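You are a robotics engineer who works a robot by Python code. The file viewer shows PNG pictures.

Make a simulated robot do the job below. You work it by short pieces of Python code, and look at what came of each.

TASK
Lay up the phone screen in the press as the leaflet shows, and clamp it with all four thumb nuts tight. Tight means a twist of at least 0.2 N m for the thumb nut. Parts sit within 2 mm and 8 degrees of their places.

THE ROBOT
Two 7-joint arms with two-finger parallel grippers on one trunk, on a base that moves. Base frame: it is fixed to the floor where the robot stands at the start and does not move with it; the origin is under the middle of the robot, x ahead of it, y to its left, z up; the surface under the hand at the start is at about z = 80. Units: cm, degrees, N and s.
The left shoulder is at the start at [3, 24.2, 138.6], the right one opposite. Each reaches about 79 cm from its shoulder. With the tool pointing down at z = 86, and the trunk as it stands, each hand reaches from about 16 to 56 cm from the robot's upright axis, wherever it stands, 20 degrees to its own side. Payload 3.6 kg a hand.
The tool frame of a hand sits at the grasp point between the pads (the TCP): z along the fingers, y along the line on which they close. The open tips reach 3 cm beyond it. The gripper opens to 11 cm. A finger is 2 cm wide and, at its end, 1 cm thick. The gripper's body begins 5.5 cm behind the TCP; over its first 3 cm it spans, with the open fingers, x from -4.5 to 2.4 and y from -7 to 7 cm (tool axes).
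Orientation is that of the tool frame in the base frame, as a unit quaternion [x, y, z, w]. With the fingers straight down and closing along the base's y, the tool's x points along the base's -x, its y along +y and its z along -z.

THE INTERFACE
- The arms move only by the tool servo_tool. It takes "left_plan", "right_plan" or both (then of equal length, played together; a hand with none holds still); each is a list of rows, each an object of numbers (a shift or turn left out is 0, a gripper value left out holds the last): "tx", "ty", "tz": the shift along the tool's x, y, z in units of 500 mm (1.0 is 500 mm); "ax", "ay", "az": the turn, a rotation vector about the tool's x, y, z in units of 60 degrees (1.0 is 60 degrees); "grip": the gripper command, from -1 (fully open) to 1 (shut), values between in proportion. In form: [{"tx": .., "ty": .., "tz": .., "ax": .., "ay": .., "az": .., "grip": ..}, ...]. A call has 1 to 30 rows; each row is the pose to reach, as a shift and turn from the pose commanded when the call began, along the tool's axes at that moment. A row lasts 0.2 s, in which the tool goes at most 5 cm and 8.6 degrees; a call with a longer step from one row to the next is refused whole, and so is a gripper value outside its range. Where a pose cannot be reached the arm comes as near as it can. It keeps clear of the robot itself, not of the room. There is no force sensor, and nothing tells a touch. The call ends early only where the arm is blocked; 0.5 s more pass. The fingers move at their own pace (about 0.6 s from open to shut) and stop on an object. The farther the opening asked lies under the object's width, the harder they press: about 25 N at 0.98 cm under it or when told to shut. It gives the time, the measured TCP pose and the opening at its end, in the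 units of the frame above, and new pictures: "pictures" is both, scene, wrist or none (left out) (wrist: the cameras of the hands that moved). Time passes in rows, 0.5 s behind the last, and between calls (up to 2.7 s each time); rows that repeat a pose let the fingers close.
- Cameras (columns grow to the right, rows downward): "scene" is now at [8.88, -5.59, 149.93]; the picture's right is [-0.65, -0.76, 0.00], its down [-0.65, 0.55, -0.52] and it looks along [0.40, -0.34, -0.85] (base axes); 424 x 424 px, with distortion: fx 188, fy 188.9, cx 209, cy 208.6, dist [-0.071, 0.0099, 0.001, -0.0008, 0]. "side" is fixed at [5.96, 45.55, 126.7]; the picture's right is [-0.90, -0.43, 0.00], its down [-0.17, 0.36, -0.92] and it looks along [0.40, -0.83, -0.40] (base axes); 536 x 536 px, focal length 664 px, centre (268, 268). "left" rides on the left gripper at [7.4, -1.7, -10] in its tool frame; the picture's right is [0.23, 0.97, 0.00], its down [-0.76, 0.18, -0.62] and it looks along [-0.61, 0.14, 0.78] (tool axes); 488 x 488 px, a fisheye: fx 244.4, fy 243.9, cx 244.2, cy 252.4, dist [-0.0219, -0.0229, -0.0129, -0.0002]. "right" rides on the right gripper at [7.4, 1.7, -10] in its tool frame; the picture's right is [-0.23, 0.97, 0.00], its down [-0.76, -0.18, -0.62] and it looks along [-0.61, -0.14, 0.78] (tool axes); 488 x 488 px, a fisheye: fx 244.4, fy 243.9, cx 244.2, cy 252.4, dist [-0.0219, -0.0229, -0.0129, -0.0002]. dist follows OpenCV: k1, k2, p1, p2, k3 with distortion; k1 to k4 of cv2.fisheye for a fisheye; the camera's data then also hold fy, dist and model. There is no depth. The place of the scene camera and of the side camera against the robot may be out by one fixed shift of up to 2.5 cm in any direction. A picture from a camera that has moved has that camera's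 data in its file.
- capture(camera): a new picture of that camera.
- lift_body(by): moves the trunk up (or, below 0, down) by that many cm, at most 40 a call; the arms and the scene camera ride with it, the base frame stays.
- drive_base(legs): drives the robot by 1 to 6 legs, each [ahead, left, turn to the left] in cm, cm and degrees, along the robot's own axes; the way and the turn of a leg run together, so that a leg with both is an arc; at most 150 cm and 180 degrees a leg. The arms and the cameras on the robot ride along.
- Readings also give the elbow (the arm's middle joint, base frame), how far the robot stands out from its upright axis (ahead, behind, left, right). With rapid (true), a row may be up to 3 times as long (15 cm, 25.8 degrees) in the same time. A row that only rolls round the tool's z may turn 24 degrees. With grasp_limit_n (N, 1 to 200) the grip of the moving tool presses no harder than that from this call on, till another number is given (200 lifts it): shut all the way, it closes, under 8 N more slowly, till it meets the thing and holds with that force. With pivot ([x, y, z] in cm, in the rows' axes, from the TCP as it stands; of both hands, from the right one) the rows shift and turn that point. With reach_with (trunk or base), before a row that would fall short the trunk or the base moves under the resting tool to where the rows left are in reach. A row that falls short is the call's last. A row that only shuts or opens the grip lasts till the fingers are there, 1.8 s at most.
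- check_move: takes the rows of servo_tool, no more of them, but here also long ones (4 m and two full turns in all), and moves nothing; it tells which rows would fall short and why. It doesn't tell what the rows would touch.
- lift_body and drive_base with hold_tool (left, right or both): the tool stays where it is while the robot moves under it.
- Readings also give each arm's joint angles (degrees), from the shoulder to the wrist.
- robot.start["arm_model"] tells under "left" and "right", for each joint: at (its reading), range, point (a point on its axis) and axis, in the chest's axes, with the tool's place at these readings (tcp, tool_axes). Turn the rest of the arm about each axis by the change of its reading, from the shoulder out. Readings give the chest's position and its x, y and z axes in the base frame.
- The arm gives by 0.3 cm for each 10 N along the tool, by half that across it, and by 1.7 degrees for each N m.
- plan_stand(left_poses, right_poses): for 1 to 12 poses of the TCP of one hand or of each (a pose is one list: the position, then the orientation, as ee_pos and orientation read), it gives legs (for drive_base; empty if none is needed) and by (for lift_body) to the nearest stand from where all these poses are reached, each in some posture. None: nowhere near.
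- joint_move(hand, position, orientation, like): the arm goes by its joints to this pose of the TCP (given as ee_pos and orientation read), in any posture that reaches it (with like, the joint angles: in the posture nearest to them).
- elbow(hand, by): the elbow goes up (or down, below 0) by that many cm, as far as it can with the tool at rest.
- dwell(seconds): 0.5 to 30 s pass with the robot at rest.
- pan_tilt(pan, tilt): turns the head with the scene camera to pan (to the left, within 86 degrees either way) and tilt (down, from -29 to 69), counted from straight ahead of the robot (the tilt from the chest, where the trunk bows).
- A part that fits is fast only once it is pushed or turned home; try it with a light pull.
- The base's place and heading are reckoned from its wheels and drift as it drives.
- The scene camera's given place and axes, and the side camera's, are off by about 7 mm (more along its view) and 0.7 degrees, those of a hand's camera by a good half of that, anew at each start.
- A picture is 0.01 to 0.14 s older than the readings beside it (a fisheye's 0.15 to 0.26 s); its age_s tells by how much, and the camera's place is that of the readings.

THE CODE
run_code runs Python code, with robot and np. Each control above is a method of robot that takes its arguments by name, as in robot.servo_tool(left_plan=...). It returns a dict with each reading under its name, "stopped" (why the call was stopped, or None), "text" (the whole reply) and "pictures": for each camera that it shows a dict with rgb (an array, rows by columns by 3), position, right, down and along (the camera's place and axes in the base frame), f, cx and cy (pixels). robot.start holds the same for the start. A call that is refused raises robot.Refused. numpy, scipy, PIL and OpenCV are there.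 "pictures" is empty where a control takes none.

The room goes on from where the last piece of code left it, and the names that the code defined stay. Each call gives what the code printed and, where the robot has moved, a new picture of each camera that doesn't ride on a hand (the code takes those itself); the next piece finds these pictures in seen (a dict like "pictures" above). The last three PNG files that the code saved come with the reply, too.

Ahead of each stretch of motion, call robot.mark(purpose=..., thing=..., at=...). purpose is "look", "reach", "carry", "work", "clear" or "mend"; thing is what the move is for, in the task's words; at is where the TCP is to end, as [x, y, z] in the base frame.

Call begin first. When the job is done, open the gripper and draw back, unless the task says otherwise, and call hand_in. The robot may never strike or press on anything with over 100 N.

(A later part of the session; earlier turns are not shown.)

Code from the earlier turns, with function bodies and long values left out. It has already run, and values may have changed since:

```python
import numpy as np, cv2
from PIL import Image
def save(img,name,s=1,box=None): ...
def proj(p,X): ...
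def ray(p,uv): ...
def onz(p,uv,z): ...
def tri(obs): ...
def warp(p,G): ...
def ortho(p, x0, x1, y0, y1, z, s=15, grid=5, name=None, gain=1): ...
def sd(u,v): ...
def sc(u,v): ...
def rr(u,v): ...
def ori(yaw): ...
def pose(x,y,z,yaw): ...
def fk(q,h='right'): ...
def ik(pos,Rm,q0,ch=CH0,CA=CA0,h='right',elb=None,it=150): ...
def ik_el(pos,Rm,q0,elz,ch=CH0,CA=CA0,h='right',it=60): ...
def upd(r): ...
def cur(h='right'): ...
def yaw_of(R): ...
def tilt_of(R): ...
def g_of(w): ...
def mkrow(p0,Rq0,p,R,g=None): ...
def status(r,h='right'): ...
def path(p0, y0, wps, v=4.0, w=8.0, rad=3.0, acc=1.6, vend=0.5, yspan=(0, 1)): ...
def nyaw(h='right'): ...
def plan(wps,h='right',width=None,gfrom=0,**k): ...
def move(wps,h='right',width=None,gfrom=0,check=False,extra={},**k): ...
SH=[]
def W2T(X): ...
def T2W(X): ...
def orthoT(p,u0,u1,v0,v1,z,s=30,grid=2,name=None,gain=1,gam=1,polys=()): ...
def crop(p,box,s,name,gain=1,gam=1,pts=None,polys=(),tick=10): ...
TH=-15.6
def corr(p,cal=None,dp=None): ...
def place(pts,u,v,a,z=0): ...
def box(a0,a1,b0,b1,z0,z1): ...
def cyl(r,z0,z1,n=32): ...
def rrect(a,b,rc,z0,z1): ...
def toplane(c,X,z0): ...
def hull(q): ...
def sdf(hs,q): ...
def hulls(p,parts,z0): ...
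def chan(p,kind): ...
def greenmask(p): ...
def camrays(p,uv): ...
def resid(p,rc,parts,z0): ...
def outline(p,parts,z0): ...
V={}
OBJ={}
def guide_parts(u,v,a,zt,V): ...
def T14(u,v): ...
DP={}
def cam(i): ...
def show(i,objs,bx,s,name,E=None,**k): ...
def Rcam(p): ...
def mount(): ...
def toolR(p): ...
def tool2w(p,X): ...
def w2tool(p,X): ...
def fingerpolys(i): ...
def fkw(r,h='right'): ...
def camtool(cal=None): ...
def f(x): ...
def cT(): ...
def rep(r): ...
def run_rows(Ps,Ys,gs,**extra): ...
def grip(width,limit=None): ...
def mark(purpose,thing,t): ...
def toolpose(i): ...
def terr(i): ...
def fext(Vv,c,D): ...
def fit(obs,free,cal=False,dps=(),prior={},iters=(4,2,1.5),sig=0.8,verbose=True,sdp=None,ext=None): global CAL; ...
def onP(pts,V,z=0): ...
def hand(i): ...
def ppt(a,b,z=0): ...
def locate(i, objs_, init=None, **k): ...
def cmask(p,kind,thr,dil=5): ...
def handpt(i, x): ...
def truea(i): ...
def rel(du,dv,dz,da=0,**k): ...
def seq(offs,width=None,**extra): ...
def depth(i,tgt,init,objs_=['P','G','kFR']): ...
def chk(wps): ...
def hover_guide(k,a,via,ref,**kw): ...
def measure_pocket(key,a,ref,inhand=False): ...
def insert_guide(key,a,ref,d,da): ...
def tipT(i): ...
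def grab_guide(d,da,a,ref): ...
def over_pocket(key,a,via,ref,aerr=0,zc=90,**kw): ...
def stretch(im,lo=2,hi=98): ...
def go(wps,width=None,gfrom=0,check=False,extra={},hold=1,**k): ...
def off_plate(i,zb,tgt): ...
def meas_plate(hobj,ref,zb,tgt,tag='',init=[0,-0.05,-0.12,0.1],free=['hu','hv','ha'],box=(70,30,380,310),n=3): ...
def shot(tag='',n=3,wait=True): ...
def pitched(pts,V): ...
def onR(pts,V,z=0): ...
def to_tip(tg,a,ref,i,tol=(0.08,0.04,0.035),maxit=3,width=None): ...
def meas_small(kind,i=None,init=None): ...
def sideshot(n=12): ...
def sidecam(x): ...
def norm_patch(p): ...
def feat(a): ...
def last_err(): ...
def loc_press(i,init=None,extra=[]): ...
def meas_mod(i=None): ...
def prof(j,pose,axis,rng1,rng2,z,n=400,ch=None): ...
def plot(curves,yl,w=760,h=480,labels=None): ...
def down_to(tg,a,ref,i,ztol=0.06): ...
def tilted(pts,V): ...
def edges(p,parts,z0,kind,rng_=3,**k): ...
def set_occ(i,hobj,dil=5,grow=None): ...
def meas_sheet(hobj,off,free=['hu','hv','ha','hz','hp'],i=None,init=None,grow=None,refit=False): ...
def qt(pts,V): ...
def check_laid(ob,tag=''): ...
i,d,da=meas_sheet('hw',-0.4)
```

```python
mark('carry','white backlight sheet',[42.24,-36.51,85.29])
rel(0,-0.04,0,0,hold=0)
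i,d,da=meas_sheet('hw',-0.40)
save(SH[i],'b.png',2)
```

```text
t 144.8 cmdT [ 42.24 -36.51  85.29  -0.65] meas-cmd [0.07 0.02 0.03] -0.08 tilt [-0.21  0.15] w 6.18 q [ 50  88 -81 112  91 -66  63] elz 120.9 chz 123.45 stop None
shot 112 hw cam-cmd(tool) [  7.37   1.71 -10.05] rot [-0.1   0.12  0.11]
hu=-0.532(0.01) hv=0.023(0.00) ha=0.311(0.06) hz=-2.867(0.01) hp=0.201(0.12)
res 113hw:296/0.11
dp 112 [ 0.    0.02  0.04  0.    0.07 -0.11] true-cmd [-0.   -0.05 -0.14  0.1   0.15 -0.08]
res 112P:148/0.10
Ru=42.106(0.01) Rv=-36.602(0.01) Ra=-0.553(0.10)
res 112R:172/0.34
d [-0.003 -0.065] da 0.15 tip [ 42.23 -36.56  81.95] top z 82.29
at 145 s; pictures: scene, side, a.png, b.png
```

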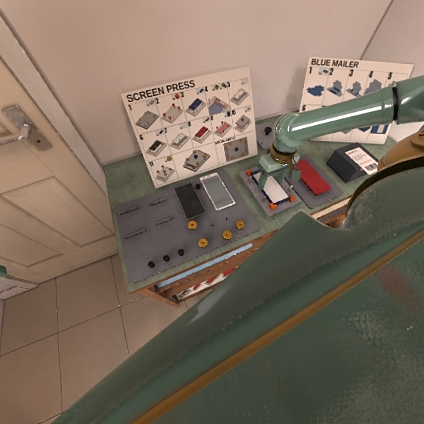

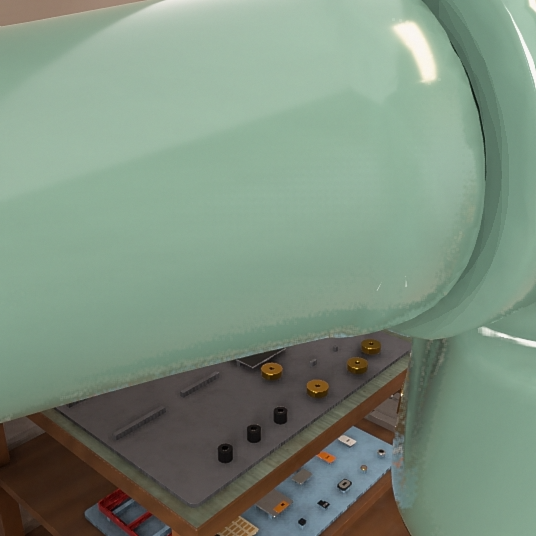

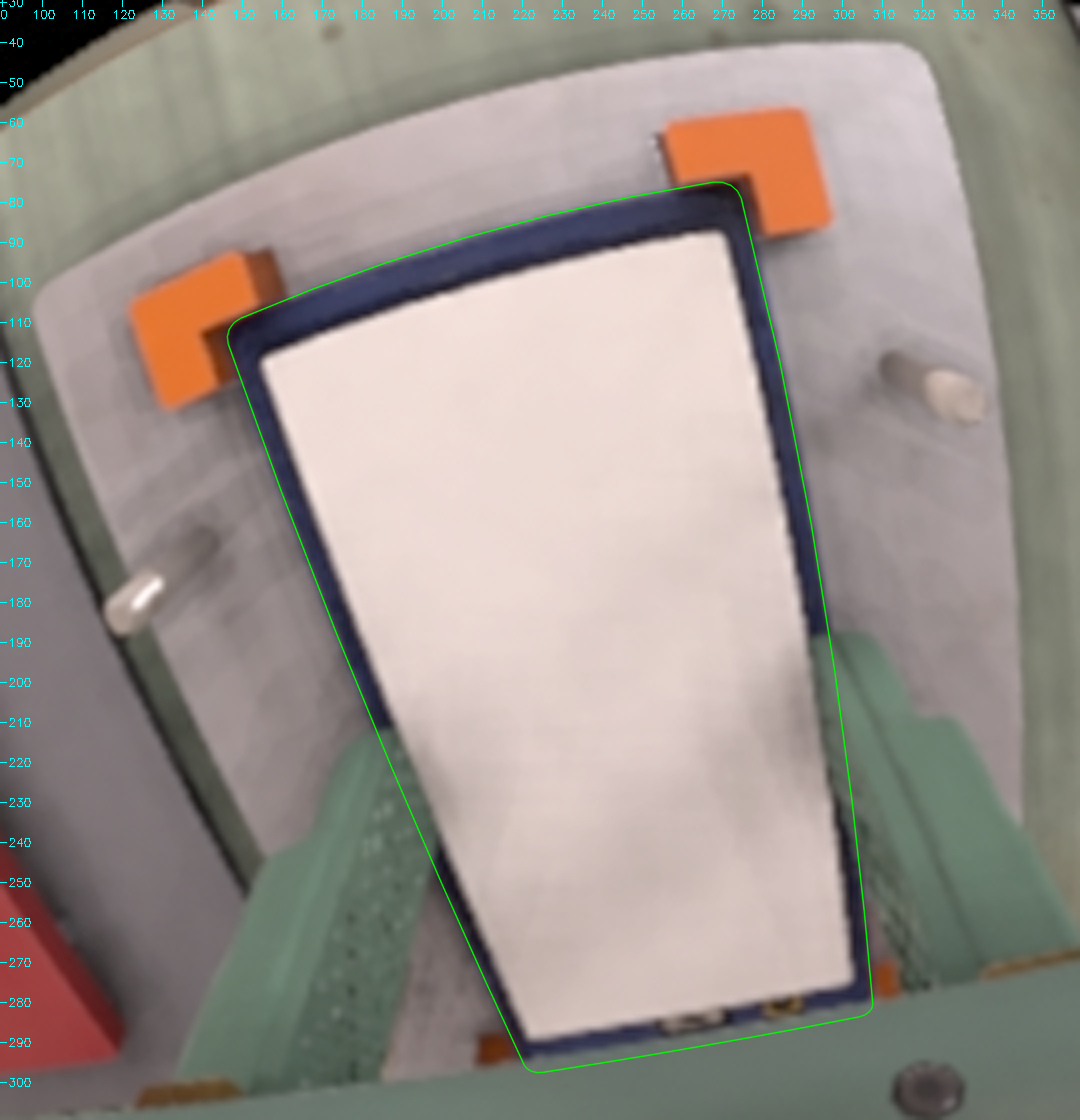

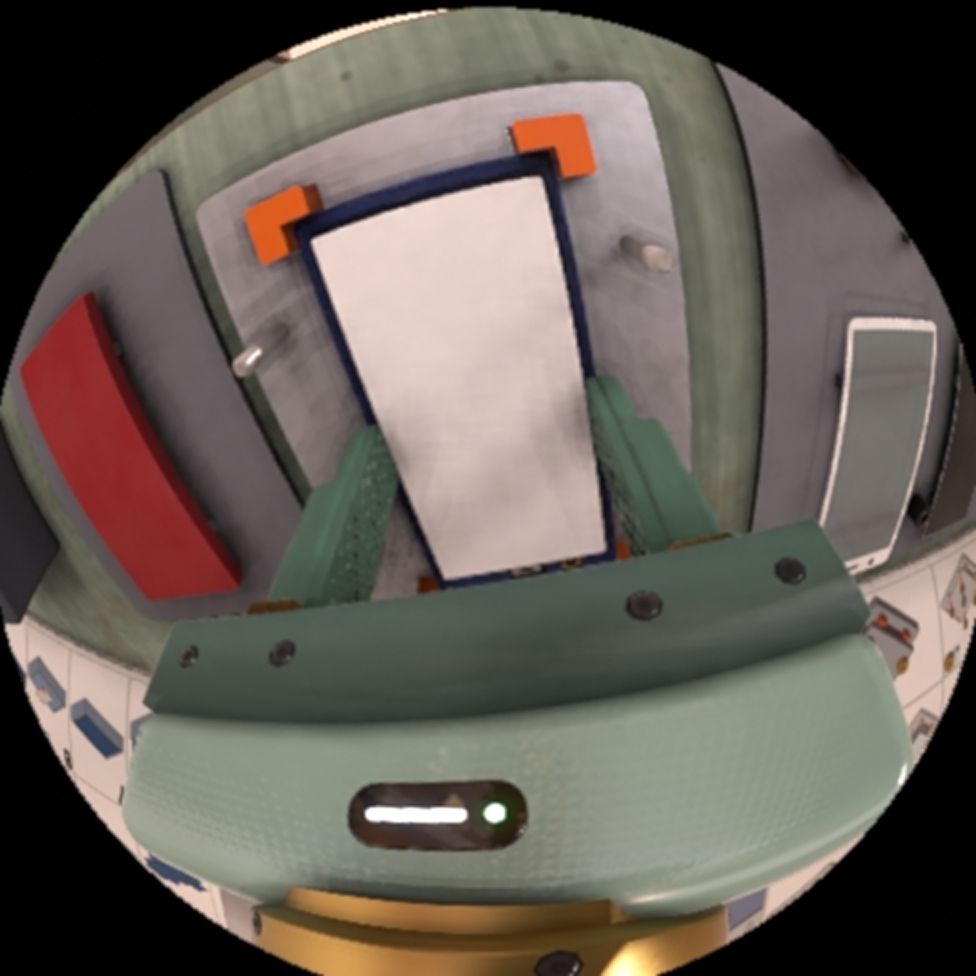

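```python
rel(0,-0.035,0,0,hold=0)
i,d,da=meas_sheet('hw',-0.40)
```

```text
t 145.8 cmdT [ 42.24 -36.54  85.29  -0.65] meas-cmd [ 0.06 -0.03 -0.13] -0.08 tilt [-0.21  0.15] w 6.18 q [ 50  88 -81 111  91 -66  62] elz 120.9 chz 123.45 stop None
shot 114 hw cam-cmd(tool) [ 7.37  1.73 -9.93] rot [-0.27  0.09  0.1 ]
hu=-0.531(0.01) hv=0.025(0.00) ha=0.321(0.06) hz=-2.865(0.01) hp=0.174(0.12)
res 115hw:293/0.12
dp 114 [-0.03  0.07  0.01 -0.04 -0.05 -0.04] true-cmd [-0.02 -0.11 -0.18  0.22  0.15 -0.09]
res 114P:150/0.08
Ru=42.105(0.01) Rv=-36.620(0.01) Ra=-0.610(0.10)
res 114R:170/0.40
d [0.008 0.031] da 0.15 tip [ 42.22 -36.65  81.9 ] top z 82.25
at 146 s; pictures: scene, side, a.png
```

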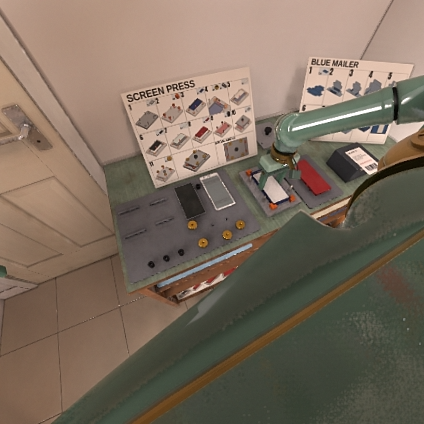

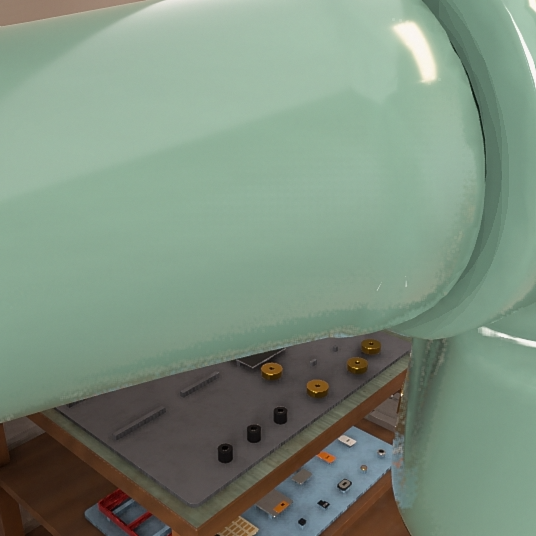

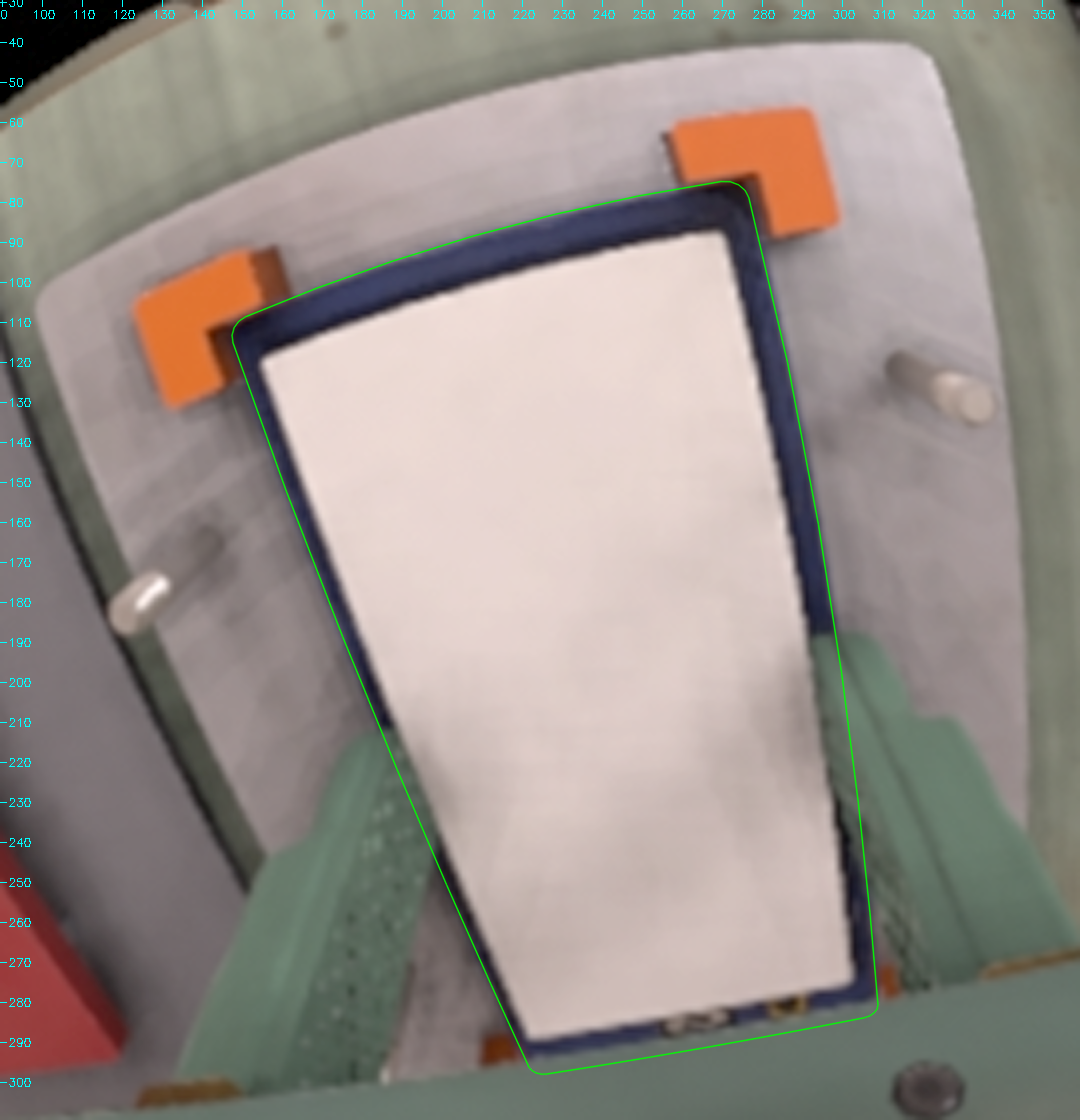

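```python
mark('clear','white backlight sheet',cT())
grip(7.2)
i=check_laid('qw')
```

```text
t 147.0 cmdT [ 42.24 -36.54  85.29  -0.65] meas-cmd [ 0.04 -0.   -0.1 ] -0.08 tilt [-0.21  0.15] w 7.24 q [ 50  88 -81 112  91 -66  62] elz 120.9 chz 123.45 stop None
shot 116  cam-cmd(tool) [ 7.39  1.77 -9.94] rot [-0.26  0.12  0.1 ]
dp 116 [-0.04  0.06  0.   -0.04 -0.05 -0.03] true-cmd [-0.05 -0.08 -0.16  0.21  0.16 -0.1 ]
res 116P:145/0.10
Ru=42.106(0.01) Rv=-36.593(0.01) Ra=-0.322(0.08)
res 116R:223/0.36
qu=-0.435(0.01) qv=-0.007(0.01) qa=-0.041(0.06) qz=-0.193(0.02) qp=0.081(0.15) qr=-0.048(0.37)
res 116qw:304/0.08
at 147 s; pictures: scene, side, a.png
```

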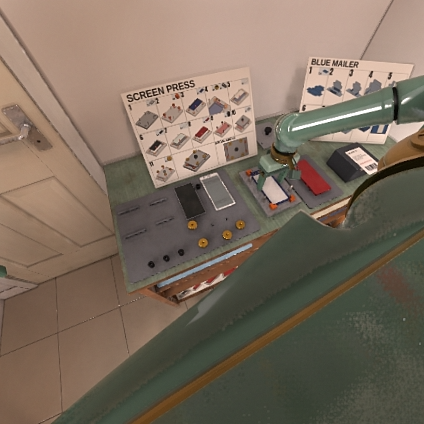

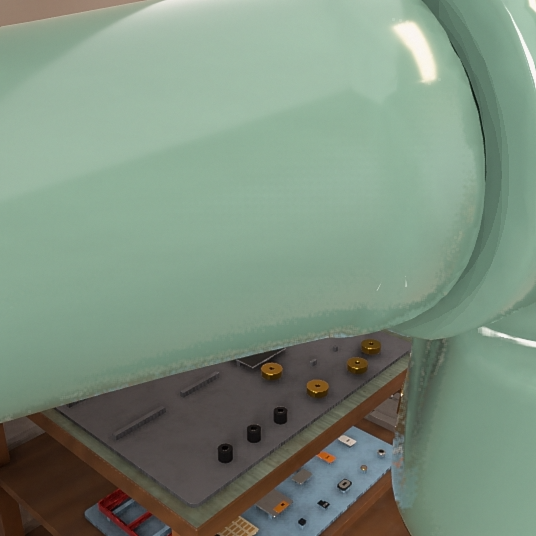

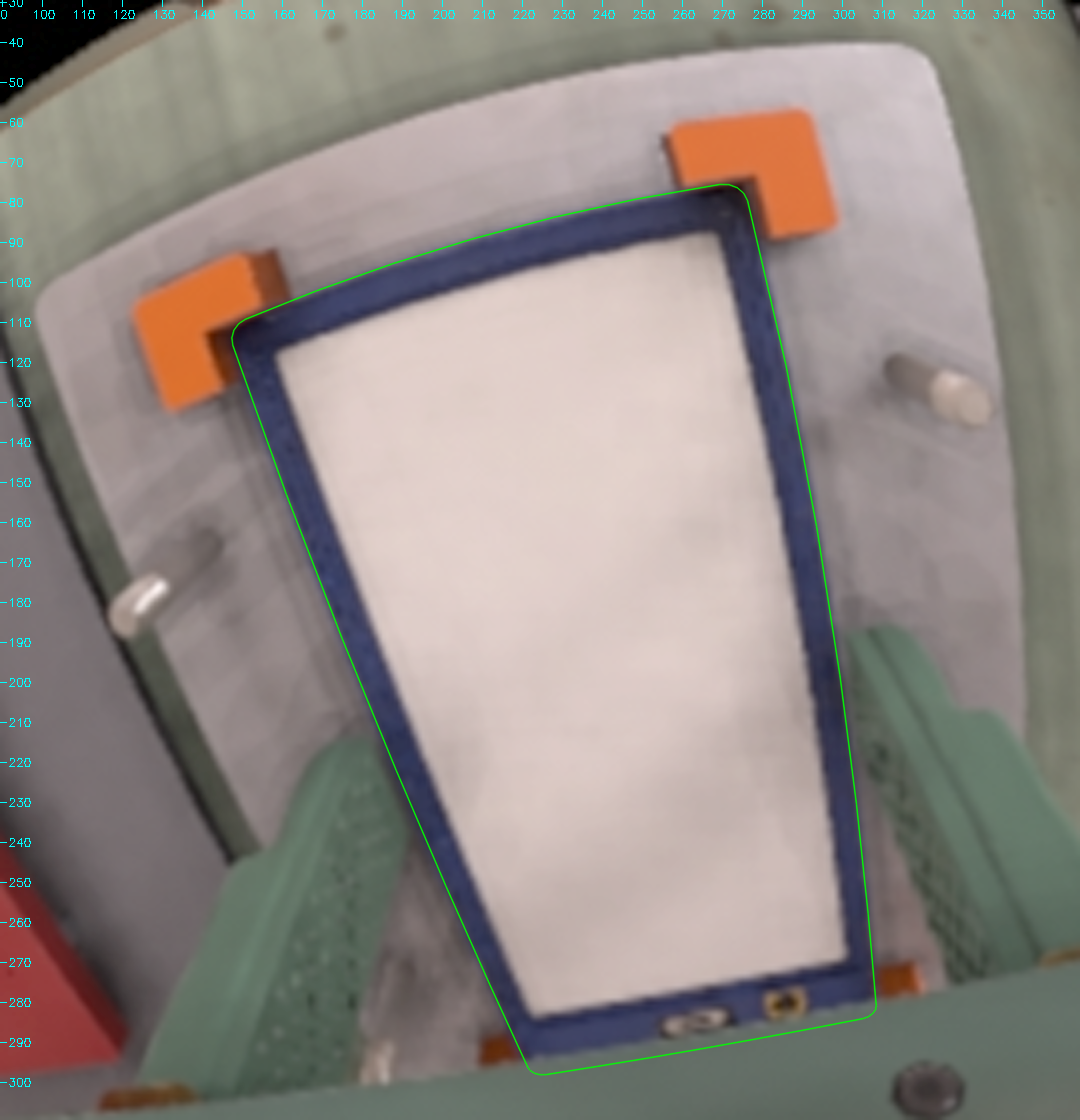

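```python
a=orthoT(cam(116),33,51,-41.5,-31.5,81.6,s=55,grid=0,gam=0.6)
Image.fromarray(a).save('a.png')
for j in range(len(SH)):
    if 'cmd' in SH[j] and j>85: print(j,SH[j].get('tag'),np.round(W2T(SH[j]['cmd']),1),round(SH[j]['cyaw']-TH,1), j in DP)
```

```text
86 mod [ 49.  -35.1  85.2] 89.8 True
87 mod [ 49.  -35.   85.1] 89.8 True
88 mod [ 49.  -35.   85.1] 89.8 True
89 mod [ 49.  -35.   85.2] 89.8 True
90 mod [ 49.  -35.   85.3] 89.8 True
91 mod [ 49.  -35.   85.3] 89.8 True
92 mod [ 49.  -35.   85.3] 89.8 True
93 mod [ 49.  -35.   85.3] 89.8 True
94 small check [ 48.5 -30.   88.3] 45.0 True
95 w hover [48.4  0.6 85.4] -0.5 True
96 down [48.9  0.6 84.3] -0.6 True
97 down [48.9  0.6 84.2] -0.6 True
98 w gripped [48.9  0.6 84.2] -0.6 True
100 hw [ 42.2 -36.5  85.8] -0.8 True
102 hw [ 42.2 -36.5  85.3] -0.7 True
104 hw [ 42.3 -36.5  85.3] -0.7 True
106 hw [ 42.2 -36.5  85.3] -0.7 True
108 hw [ 42.2 -36.5  85.3] -0.7 True
110 hw [ 42.2 -36.5  85.3] -0.7 True
112 hw [ 42.2 -36.5  85.3] -0.7 True
114 hw [ 42.2 -36.5  85.3] -0.7 True
116  [ 42.2 -36.5  85.3] -0.7 True
at 147 s; pictures: a.png
```

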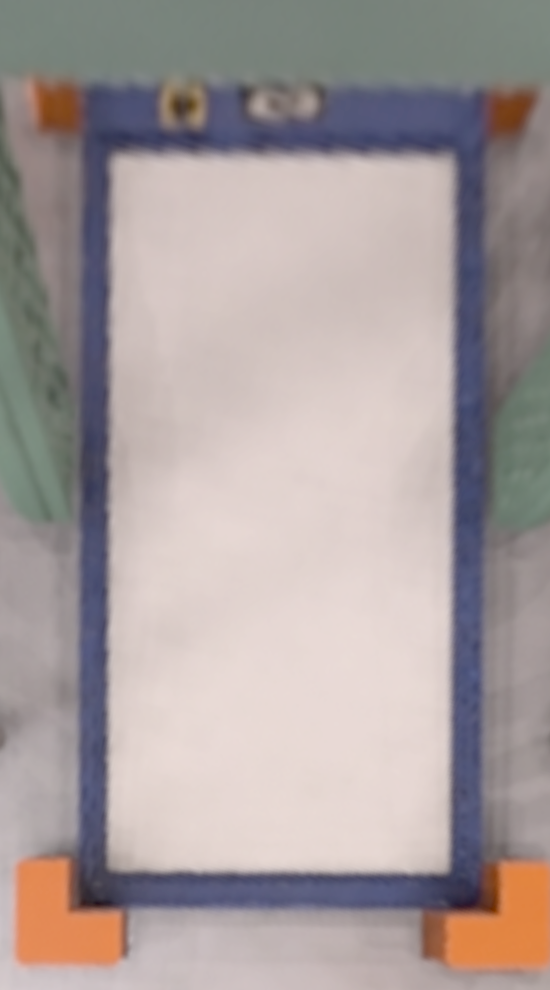

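```python
for j in range(0,86):
    if 'cmd' in SH[j]: print(j,SH[j].get('tag'),np.round(W2T(SH[j]['cmd']),1),round(SH[j]['cyaw']-TH,1), j in DP,end=' | ')
a=np.hstack([orthoT(cam(j),39,58,-24.5,-4,81.1,s=36,grid=2,gam=0.6) for j in (95,94)])
Image.fromarray(a).save('a.png')
import os,glob
print(sorted(glob.glob('*.png')))
```

```text
3 g3 hover [37.6 -0.7 86. ] 0.0 True | 4 g3 hover 90 [37.9 -3.8 85.8] 96.8 True | 5 g3 gripped [38.  -3.8 84. ] 97.5 True | 6 press high [ 45.5 -32.9  91. ] 0.0 True | 8 FL hover [ 49.9 -33.2  86. ] -1.2 True | 10 FL rim [ 49.8 -33.   85.5] -0.7 True | 11 FL in [ 49.8 -32.9  84.6] -0.1 True | 12 FL in2 [ 49.8 -33.1  84.6] -0.1 True | 13 FL press [ 49.8 -33.   84.1] -0.1 True | 15 FL pull [ 49.8 -33.   84.9] -0.1 True | 16 FL pull2 [ 49.8 -33.   85.1] -0.1 True | 17 FL press2 [ 49.8 -33.   83.7] -0.1 True | 18 FL pull3 [ 49.8 -33.   84.9] -0.1 True | 19 FL released [ 49.7 -33.   84.5] -0.1 False | 20 after lift [ 49.7 -33.   94.5] -0.1 True | 21 g2 hover [37.6  3.7 85.8] 0.0 True | 22 gripped [37.7  3.7 84.1] 0.3 True | 23 NL [ 34.5 -32.9  85.8] -0.5 True | 25 NL [ 34.4 -32.8  85.1] -0.6 True | 26 NL [ 34.5 -32.8  84.5] -0.7 True | 27 g1 hover [37.6  8.1 85.8] 0.0 True | 28 gripped [37.7  8.1 84. ] -0.3 True | 29 NR [ 34.4 -40.2  85.7] 89.9 True | 31 NR [ 34.4 -40.1  85.3] 89.5 True | 32 NR [ 34.4 -40.1  84.3] 89.3 True | 33 NR released [ 34.5 -40.   84.6] 89.6 True | 34 touch [ 34.5 -40.   84.4] 89.6 True | 35 g0 hover [37.7 12.6 86. ] 89.5 True | 36 gripped [37.8 12.4 84.5] 89.5 True | 37 FR [ 49.7 -40.2  86.2] -90.8 True | 39 FR [ 49.7 -40.1  85.9] -90.5 True | 40 FR [ 49.8 -40.1  85. ] -90.3 True | 41 FR [ 49.8 -40.1  84.4] -90.3 True | 43 FR [ 49.8 -40.1  85.3] -90.3 True | 44 F hover [48.3 10.3 86.5] -0.2 True | 45 F hover avg [48.3 10.3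 86.5] -0.2 True | 46 F down [48.6 10.4 84.2] -0.6 True | 47 F gripped [48.6 10.3 84.5] -0.5 True | 49 F over press [ 42.2 -36.6  86.4] -0.6 True | 51  [ 42.3 -36.6  86.1] -0.6 True | 53  [ 42.3 -36.6  85.6] -0.6 True | 55  [ 42.3 -36.6  85.6] -0.6 True | 57  [ 42.2 -36.5  85.3] -0.6 True | 59  [ 42.2 -36.6  84.7] -0.6 True | 61 frame seated [ 43.  -36.6  88.3] -0.6 True | 62 ear hover [ 36.8 -12.4  85.3] -0.4 True | 63 adj [ 36.6 -12.6  84.3] -0.4 True | 64 adj [ 36.6 -12.7  84.4] -0.4 True | 65 adj [ 36.6 -12.6  84.4] -0.4 True | 66 ear gripped [ 36.6 -12.6  84.4] -0.4 True | 68 ear over [ 48.4 -36.5  86. ] -6.4 True | 70 e [ 48.4 -36.4  85.3] -6.4 True | 72 e [ 48.4 -36.4  85. ] -6.4 True | 74 e [ 48.4 -36.4  85.1] -6.4 True | 76 e [ 48.4 -36.4  85.1] -6.4 True | 78 ear released [ 48.4 -36.4  85.1] -6.4 True | 79 cam hover [ 36.6 -17.4  85.1] -0.5 True | 80 adj [ 36.7 -17.3  84.4] -0.5 True | 81 cam gripped [ 36.7 -17.3  84.4] -0.5 True | 82 cam hover2 [ 37.1 -19.5  84.7] 89.5 True | 83 adj [ 37.  -19.4  83.6] 88.5 True | 84 cam gripped2 [ 37.  -19.4  83.5] 88.5 True | 85 mod [ 49.  -35.1  85.9] 89.6 True | ['a.png', 'b.png', 'c.png', 'l.png', 'r.png', 's.png']
at 147 s; pictures: a.png
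```

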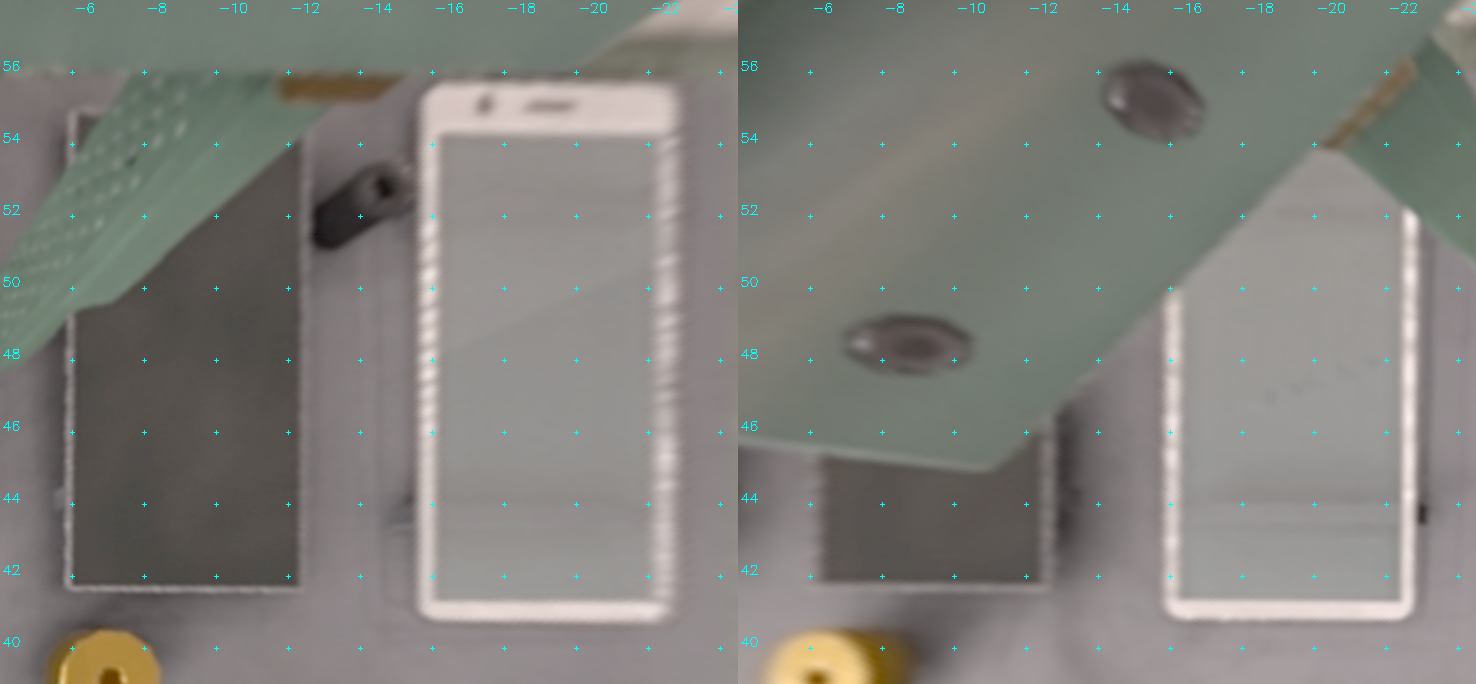

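```python
mark('reach','black LCD panel',[48.75,-9.15,84.2])
go([[42.4,-36.5,88.9,-0.6],[48.4,-12,88.6,-0.5],[48.75,-9.15,85.3,-0.45]],width=7.9,gfrom=0.25,hold=0)
i=shot('L hover',n=6)
locate(i,['G','n0','s3'],init=[0,-0.08,-0.15,0])
fit([(i,'L')],['Lu','Lv','La'],iters=(3,2,1.5))
show(i,['L','G','n0','s3'],(60,10,460,330),3,'a.png',gam=0.7)
```

```text
t 150.0 cmdT [48.75 -9.15 85.3  -0.45] meas-cmd [-0.08  0.16 -0.16] -0.39 tilt [-0.21  0.15] w 7.85 q [ 63  44 -80 100  93 -96 102] elz 110.08 chz 123.52 stop None
shot 117 L hover cam-cmd(tool) [ 7.56  1.95 -9.95] rot [-0.25  0.02  0.22]
dp 117 [-0.12  0.02  0.09  0.09  0.01 -0.02] true-cmd [-0.08  0.18 -0.13  0.13  0.01 -0.14]
res 117G:93/0.22 117n0:42/0.31 117s3:30/0.53
Lu=48.274(0.01) Lv=-9.216(0.01) La=0.079(0.11)
res 117L:172/0.43
at 150 s; pictures: scene, side, a.png
```

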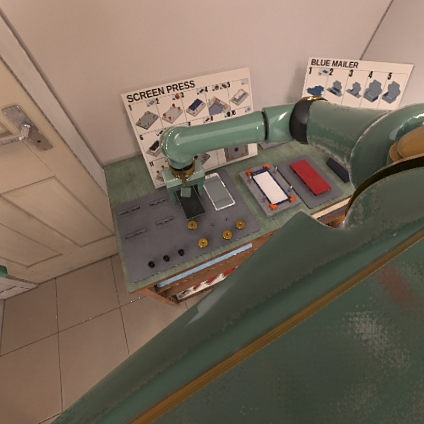

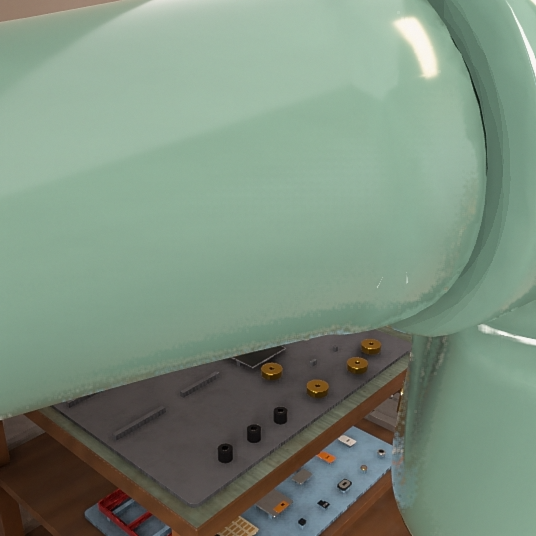

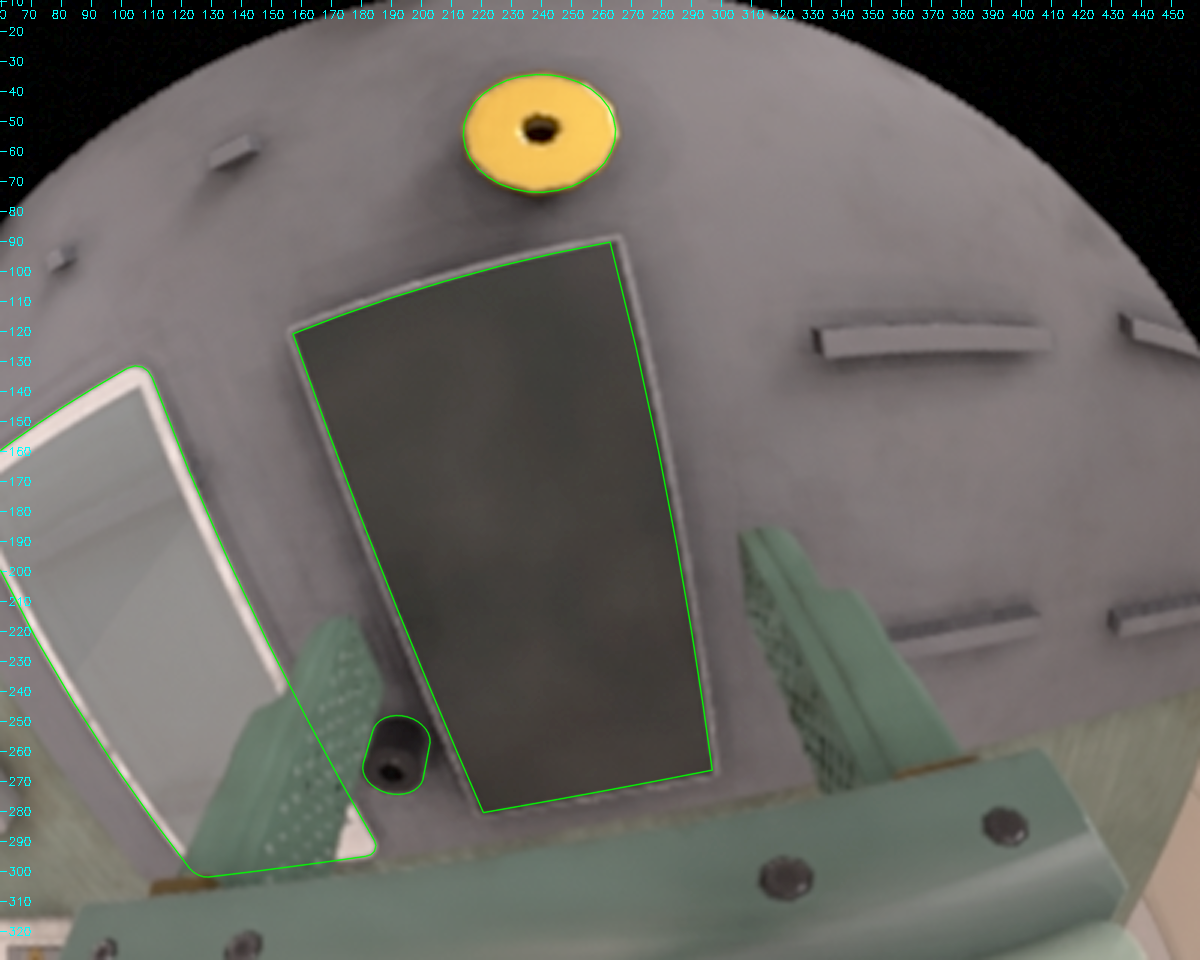

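```python
fit([(i,'L')],['Lu','Lv','La','Ll','Lw'],iters=(2,1.5))
print('tip',tipT(i),truea(i))
a=orthoT(cam(i),40,57,-15,-4,81.09,s=60,grid=1,gam=0.6);Image.fromarray(a).save('a.png')
```

```text
Lu=48.309(0.01) Lv=-9.190(0.01) La=-0.272(0.08) Ll=6.664(0.01) Lw=3.271(0.01)
res 117L:194/0.12
tip [48.67229712 -8.97268987 81.95537302] -0.587671436234201
at 150 s; pictures: a.png
```

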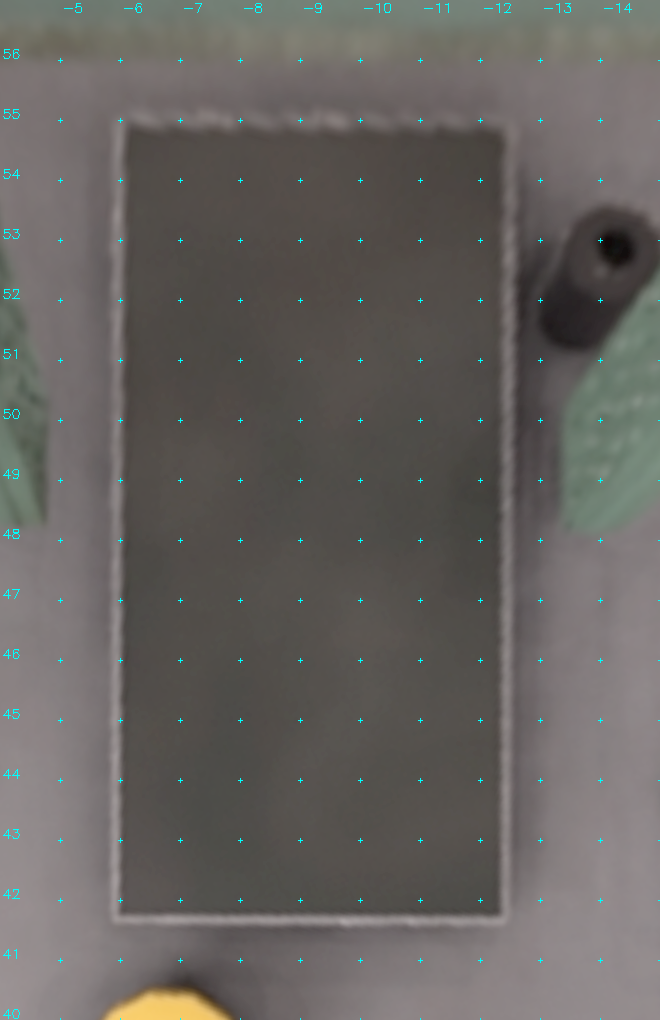

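```python
i=down_to([V['Lu']+0.5,V['Lv'],80.78],V['La'],['L','G','n0'],i)
show(i,['L','G','n0','s3'],(60,10,460,330),3,'a.png',gam=0.7)
```

```text
t 151.1 cmdT [48.89 -9.37 84.15 -0.13] meas-cmd [ 0.09  0.   -0.05] -0.14 tilt [-0.21  0.15] w 7.85 q [ 61  44 -80  98  92 -94  99] elz 109.68 chz 123.52 stop None
shot 118 down cam-cmd(tool) [ 7.38  1.88 -9.97] rot [-0.31  0.18  0.07]
dp 118 [-0.19 -0.05  0.11 -0.05 -0.02 -0.05] true-cmd [-0.05  0.06 -0.17  0.13  0.07  0.04]
to go [-0.02  0.11  0.01] -0.18
at 152 s; pictures: scene, side, a.png
```

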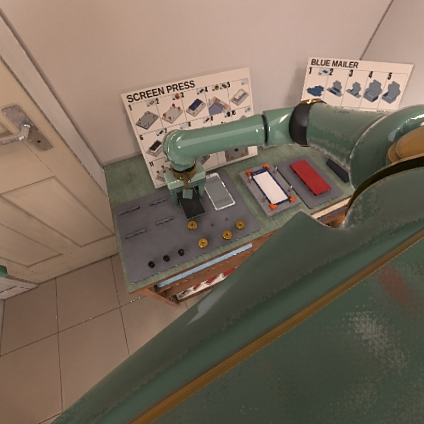

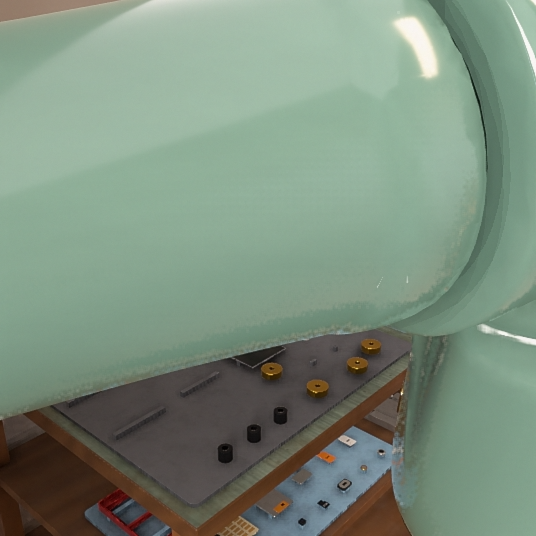

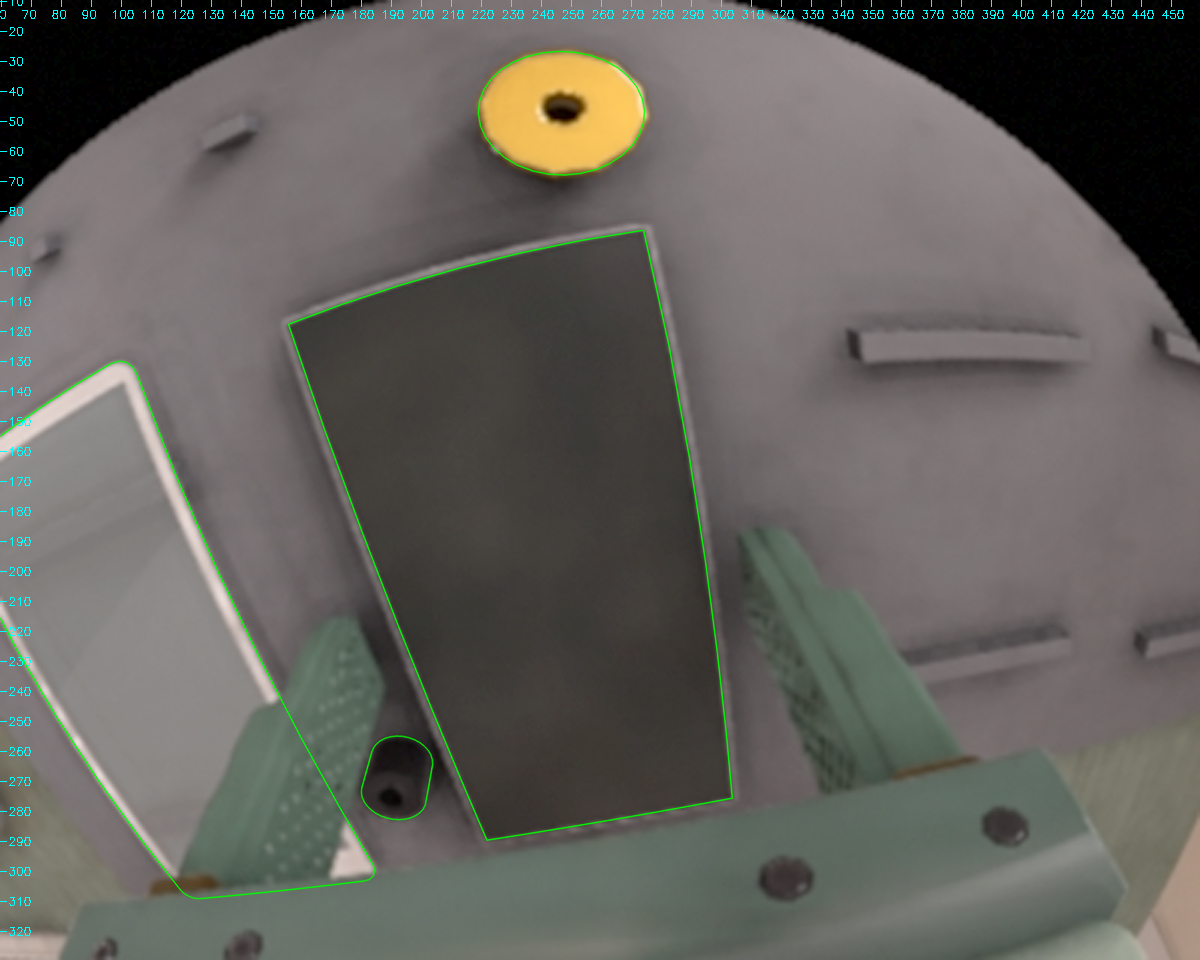

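```python
grip(0,7)
OBJ['hL']=(lambda V:[place(tilted(box(-V['Ll']+0.1,V['Ll']-0.1,-V['Lw']+0.1,V['Lw']-0.1,0,0),V),V['hu'],V['hv'],V['ha'],V['hz'])],-2.9,'dark',{'step':2,'thr':0.015})
OBJ['qL']=(lambda V:[qt(box(-V['Ll']+0.1,V['Ll']-0.1,-V['Lw']+0.1,V['Lw']-0.1,0,0),V)],81.7,'dark',{'step':2,'thr':0.015})
V.update(hu=-0.52,hv=0,ha=0,hz=-2.89,hp=0,hr=0)
i=shot('L gripped',n=5);h=hand(i)
fit([(h,'hL')],['hu','hv','ha','hz','hp'],iters=(3,2,1.5))
show(h,['hL'],(60,10,460,330),3,'a.png',gam=0.7)
```

```text
t 153.1 cmdT [48.89 -9.37 84.15 -0.13] meas-cmd [-0.05 -0.09 -0.12] -0.14 tilt [-0.23  0.03] w 6.56 q [ 61  44 -80  98  92 -95  99] elz 109.68 chz 123.52 stop None
shot 119 L gripped cam-cmd(tool) [ 7.4   1.85 -9.94] rot [-0.26  0.26  0.09]
hu=-0.549(0.01) hv=0.029(0.00) ha=-0.098(0.06) hz=-2.826(0.01) hp=-0.105(0.13)
res 120hL:302/0.09
at 154 s; pictures: scene, side, a.png
```

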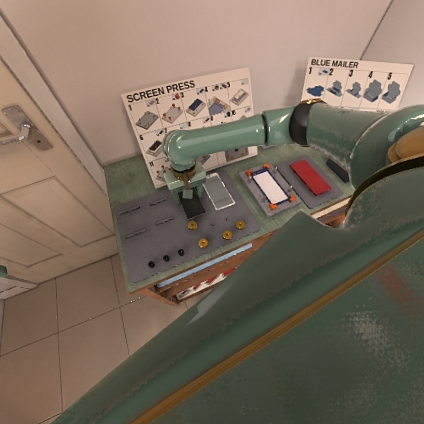

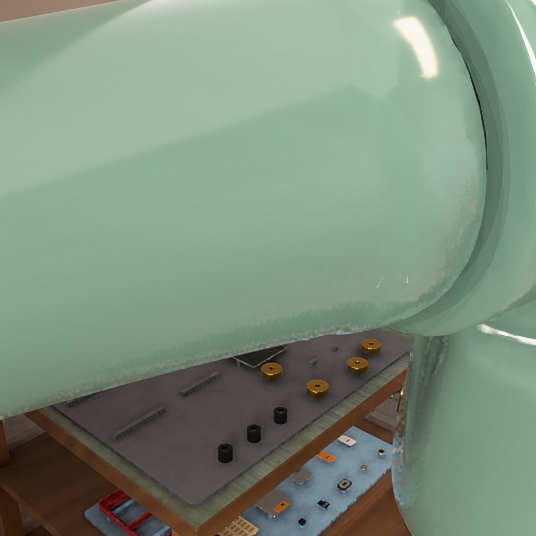

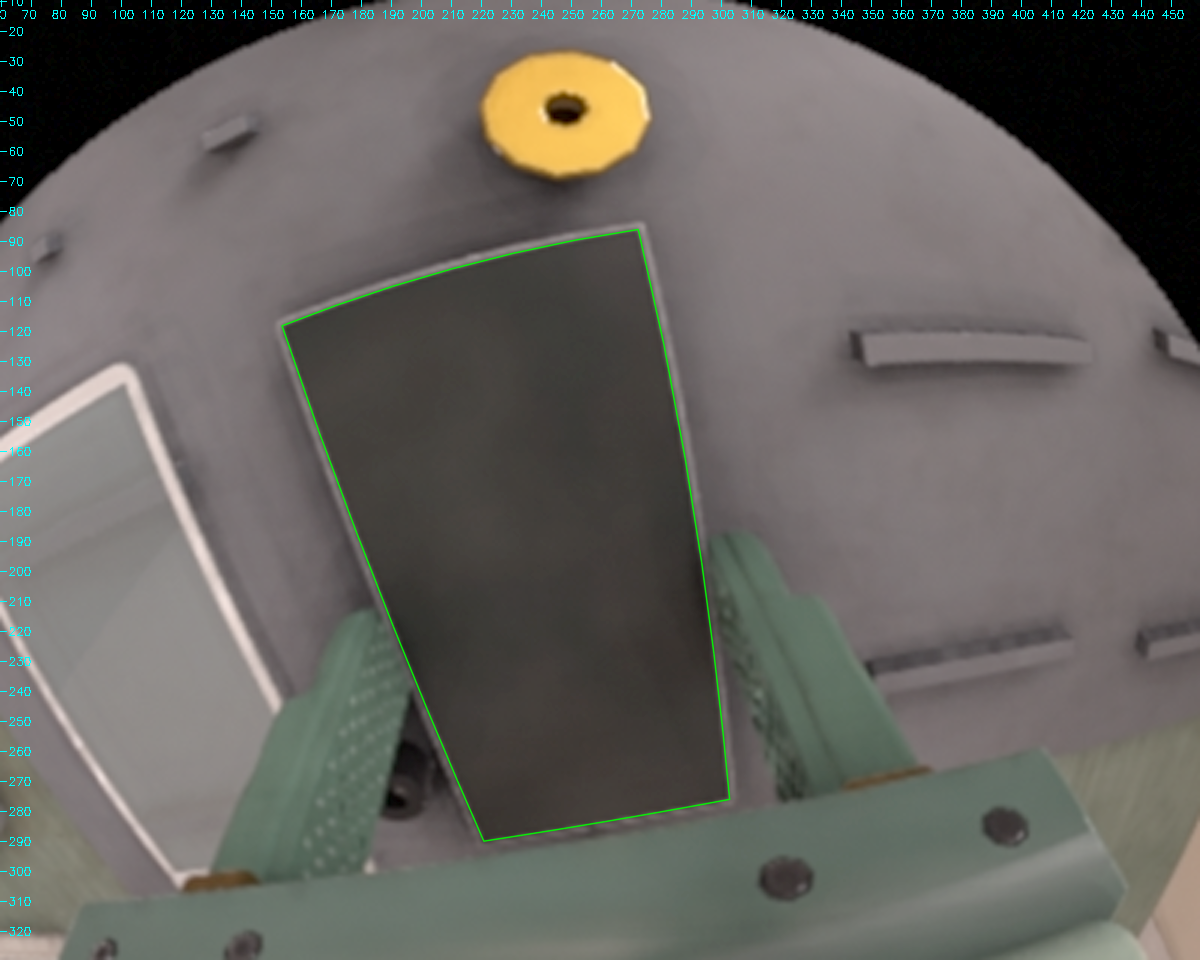

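```python
mark('carry','black LCD panel',[42.26,-36.53,85.3])
c=cT()
go([[c[0],c[1],88.9,c[3]],[42.3,-36.5,89.2,-0.2],[42.26,-36.53,85.95,-0.2]],hold=0)
i,d,da=meas_sheet('hL',-0.40,init=[0,-0.1,-0.17,0],grow={'Ll':V['Ll']+0.15,'Lw':V['Lw']+0.15})
```

```text
t 156.4 cmdT [ 42.26 -36.53  85.95  -0.2 ] meas-cmd [-0.08  0.09  0.  ] -0.07 tilt [-0.23  0.03] w 6.56 q [ 49  89 -79 112  92 -67  63] elz 121.25 chz 123.52 stop None
shot 121 hL cam-cmd(tool) [  7.48   1.79 -10.05] rot [-0.07  0.21  0.05]
hu=-0.552(0.01) hv=0.025(0.00) ha=-0.123(0.06) hz=-2.830(0.01) hp=-0.244(0.13)
res 122hL:303/0.08
dp 121 [ 0.   -0.02 -0.06  0.04  0.05 -0.02] true-cmd [-0.09  0.03 -0.04  0.08  0.19 -0.11]
res 121P:142/0.10
Ru=42.120(14.83) Rv=-35.536(3866.13) Ra=-0.207(0.34)
res 121R:38/0.18
d [ 0.084 -0.117] da 0.11 tip [ 42.17 -36.5   82.7 ] top z 83.08
at 157 s; pictures: scene, side, a.png
```

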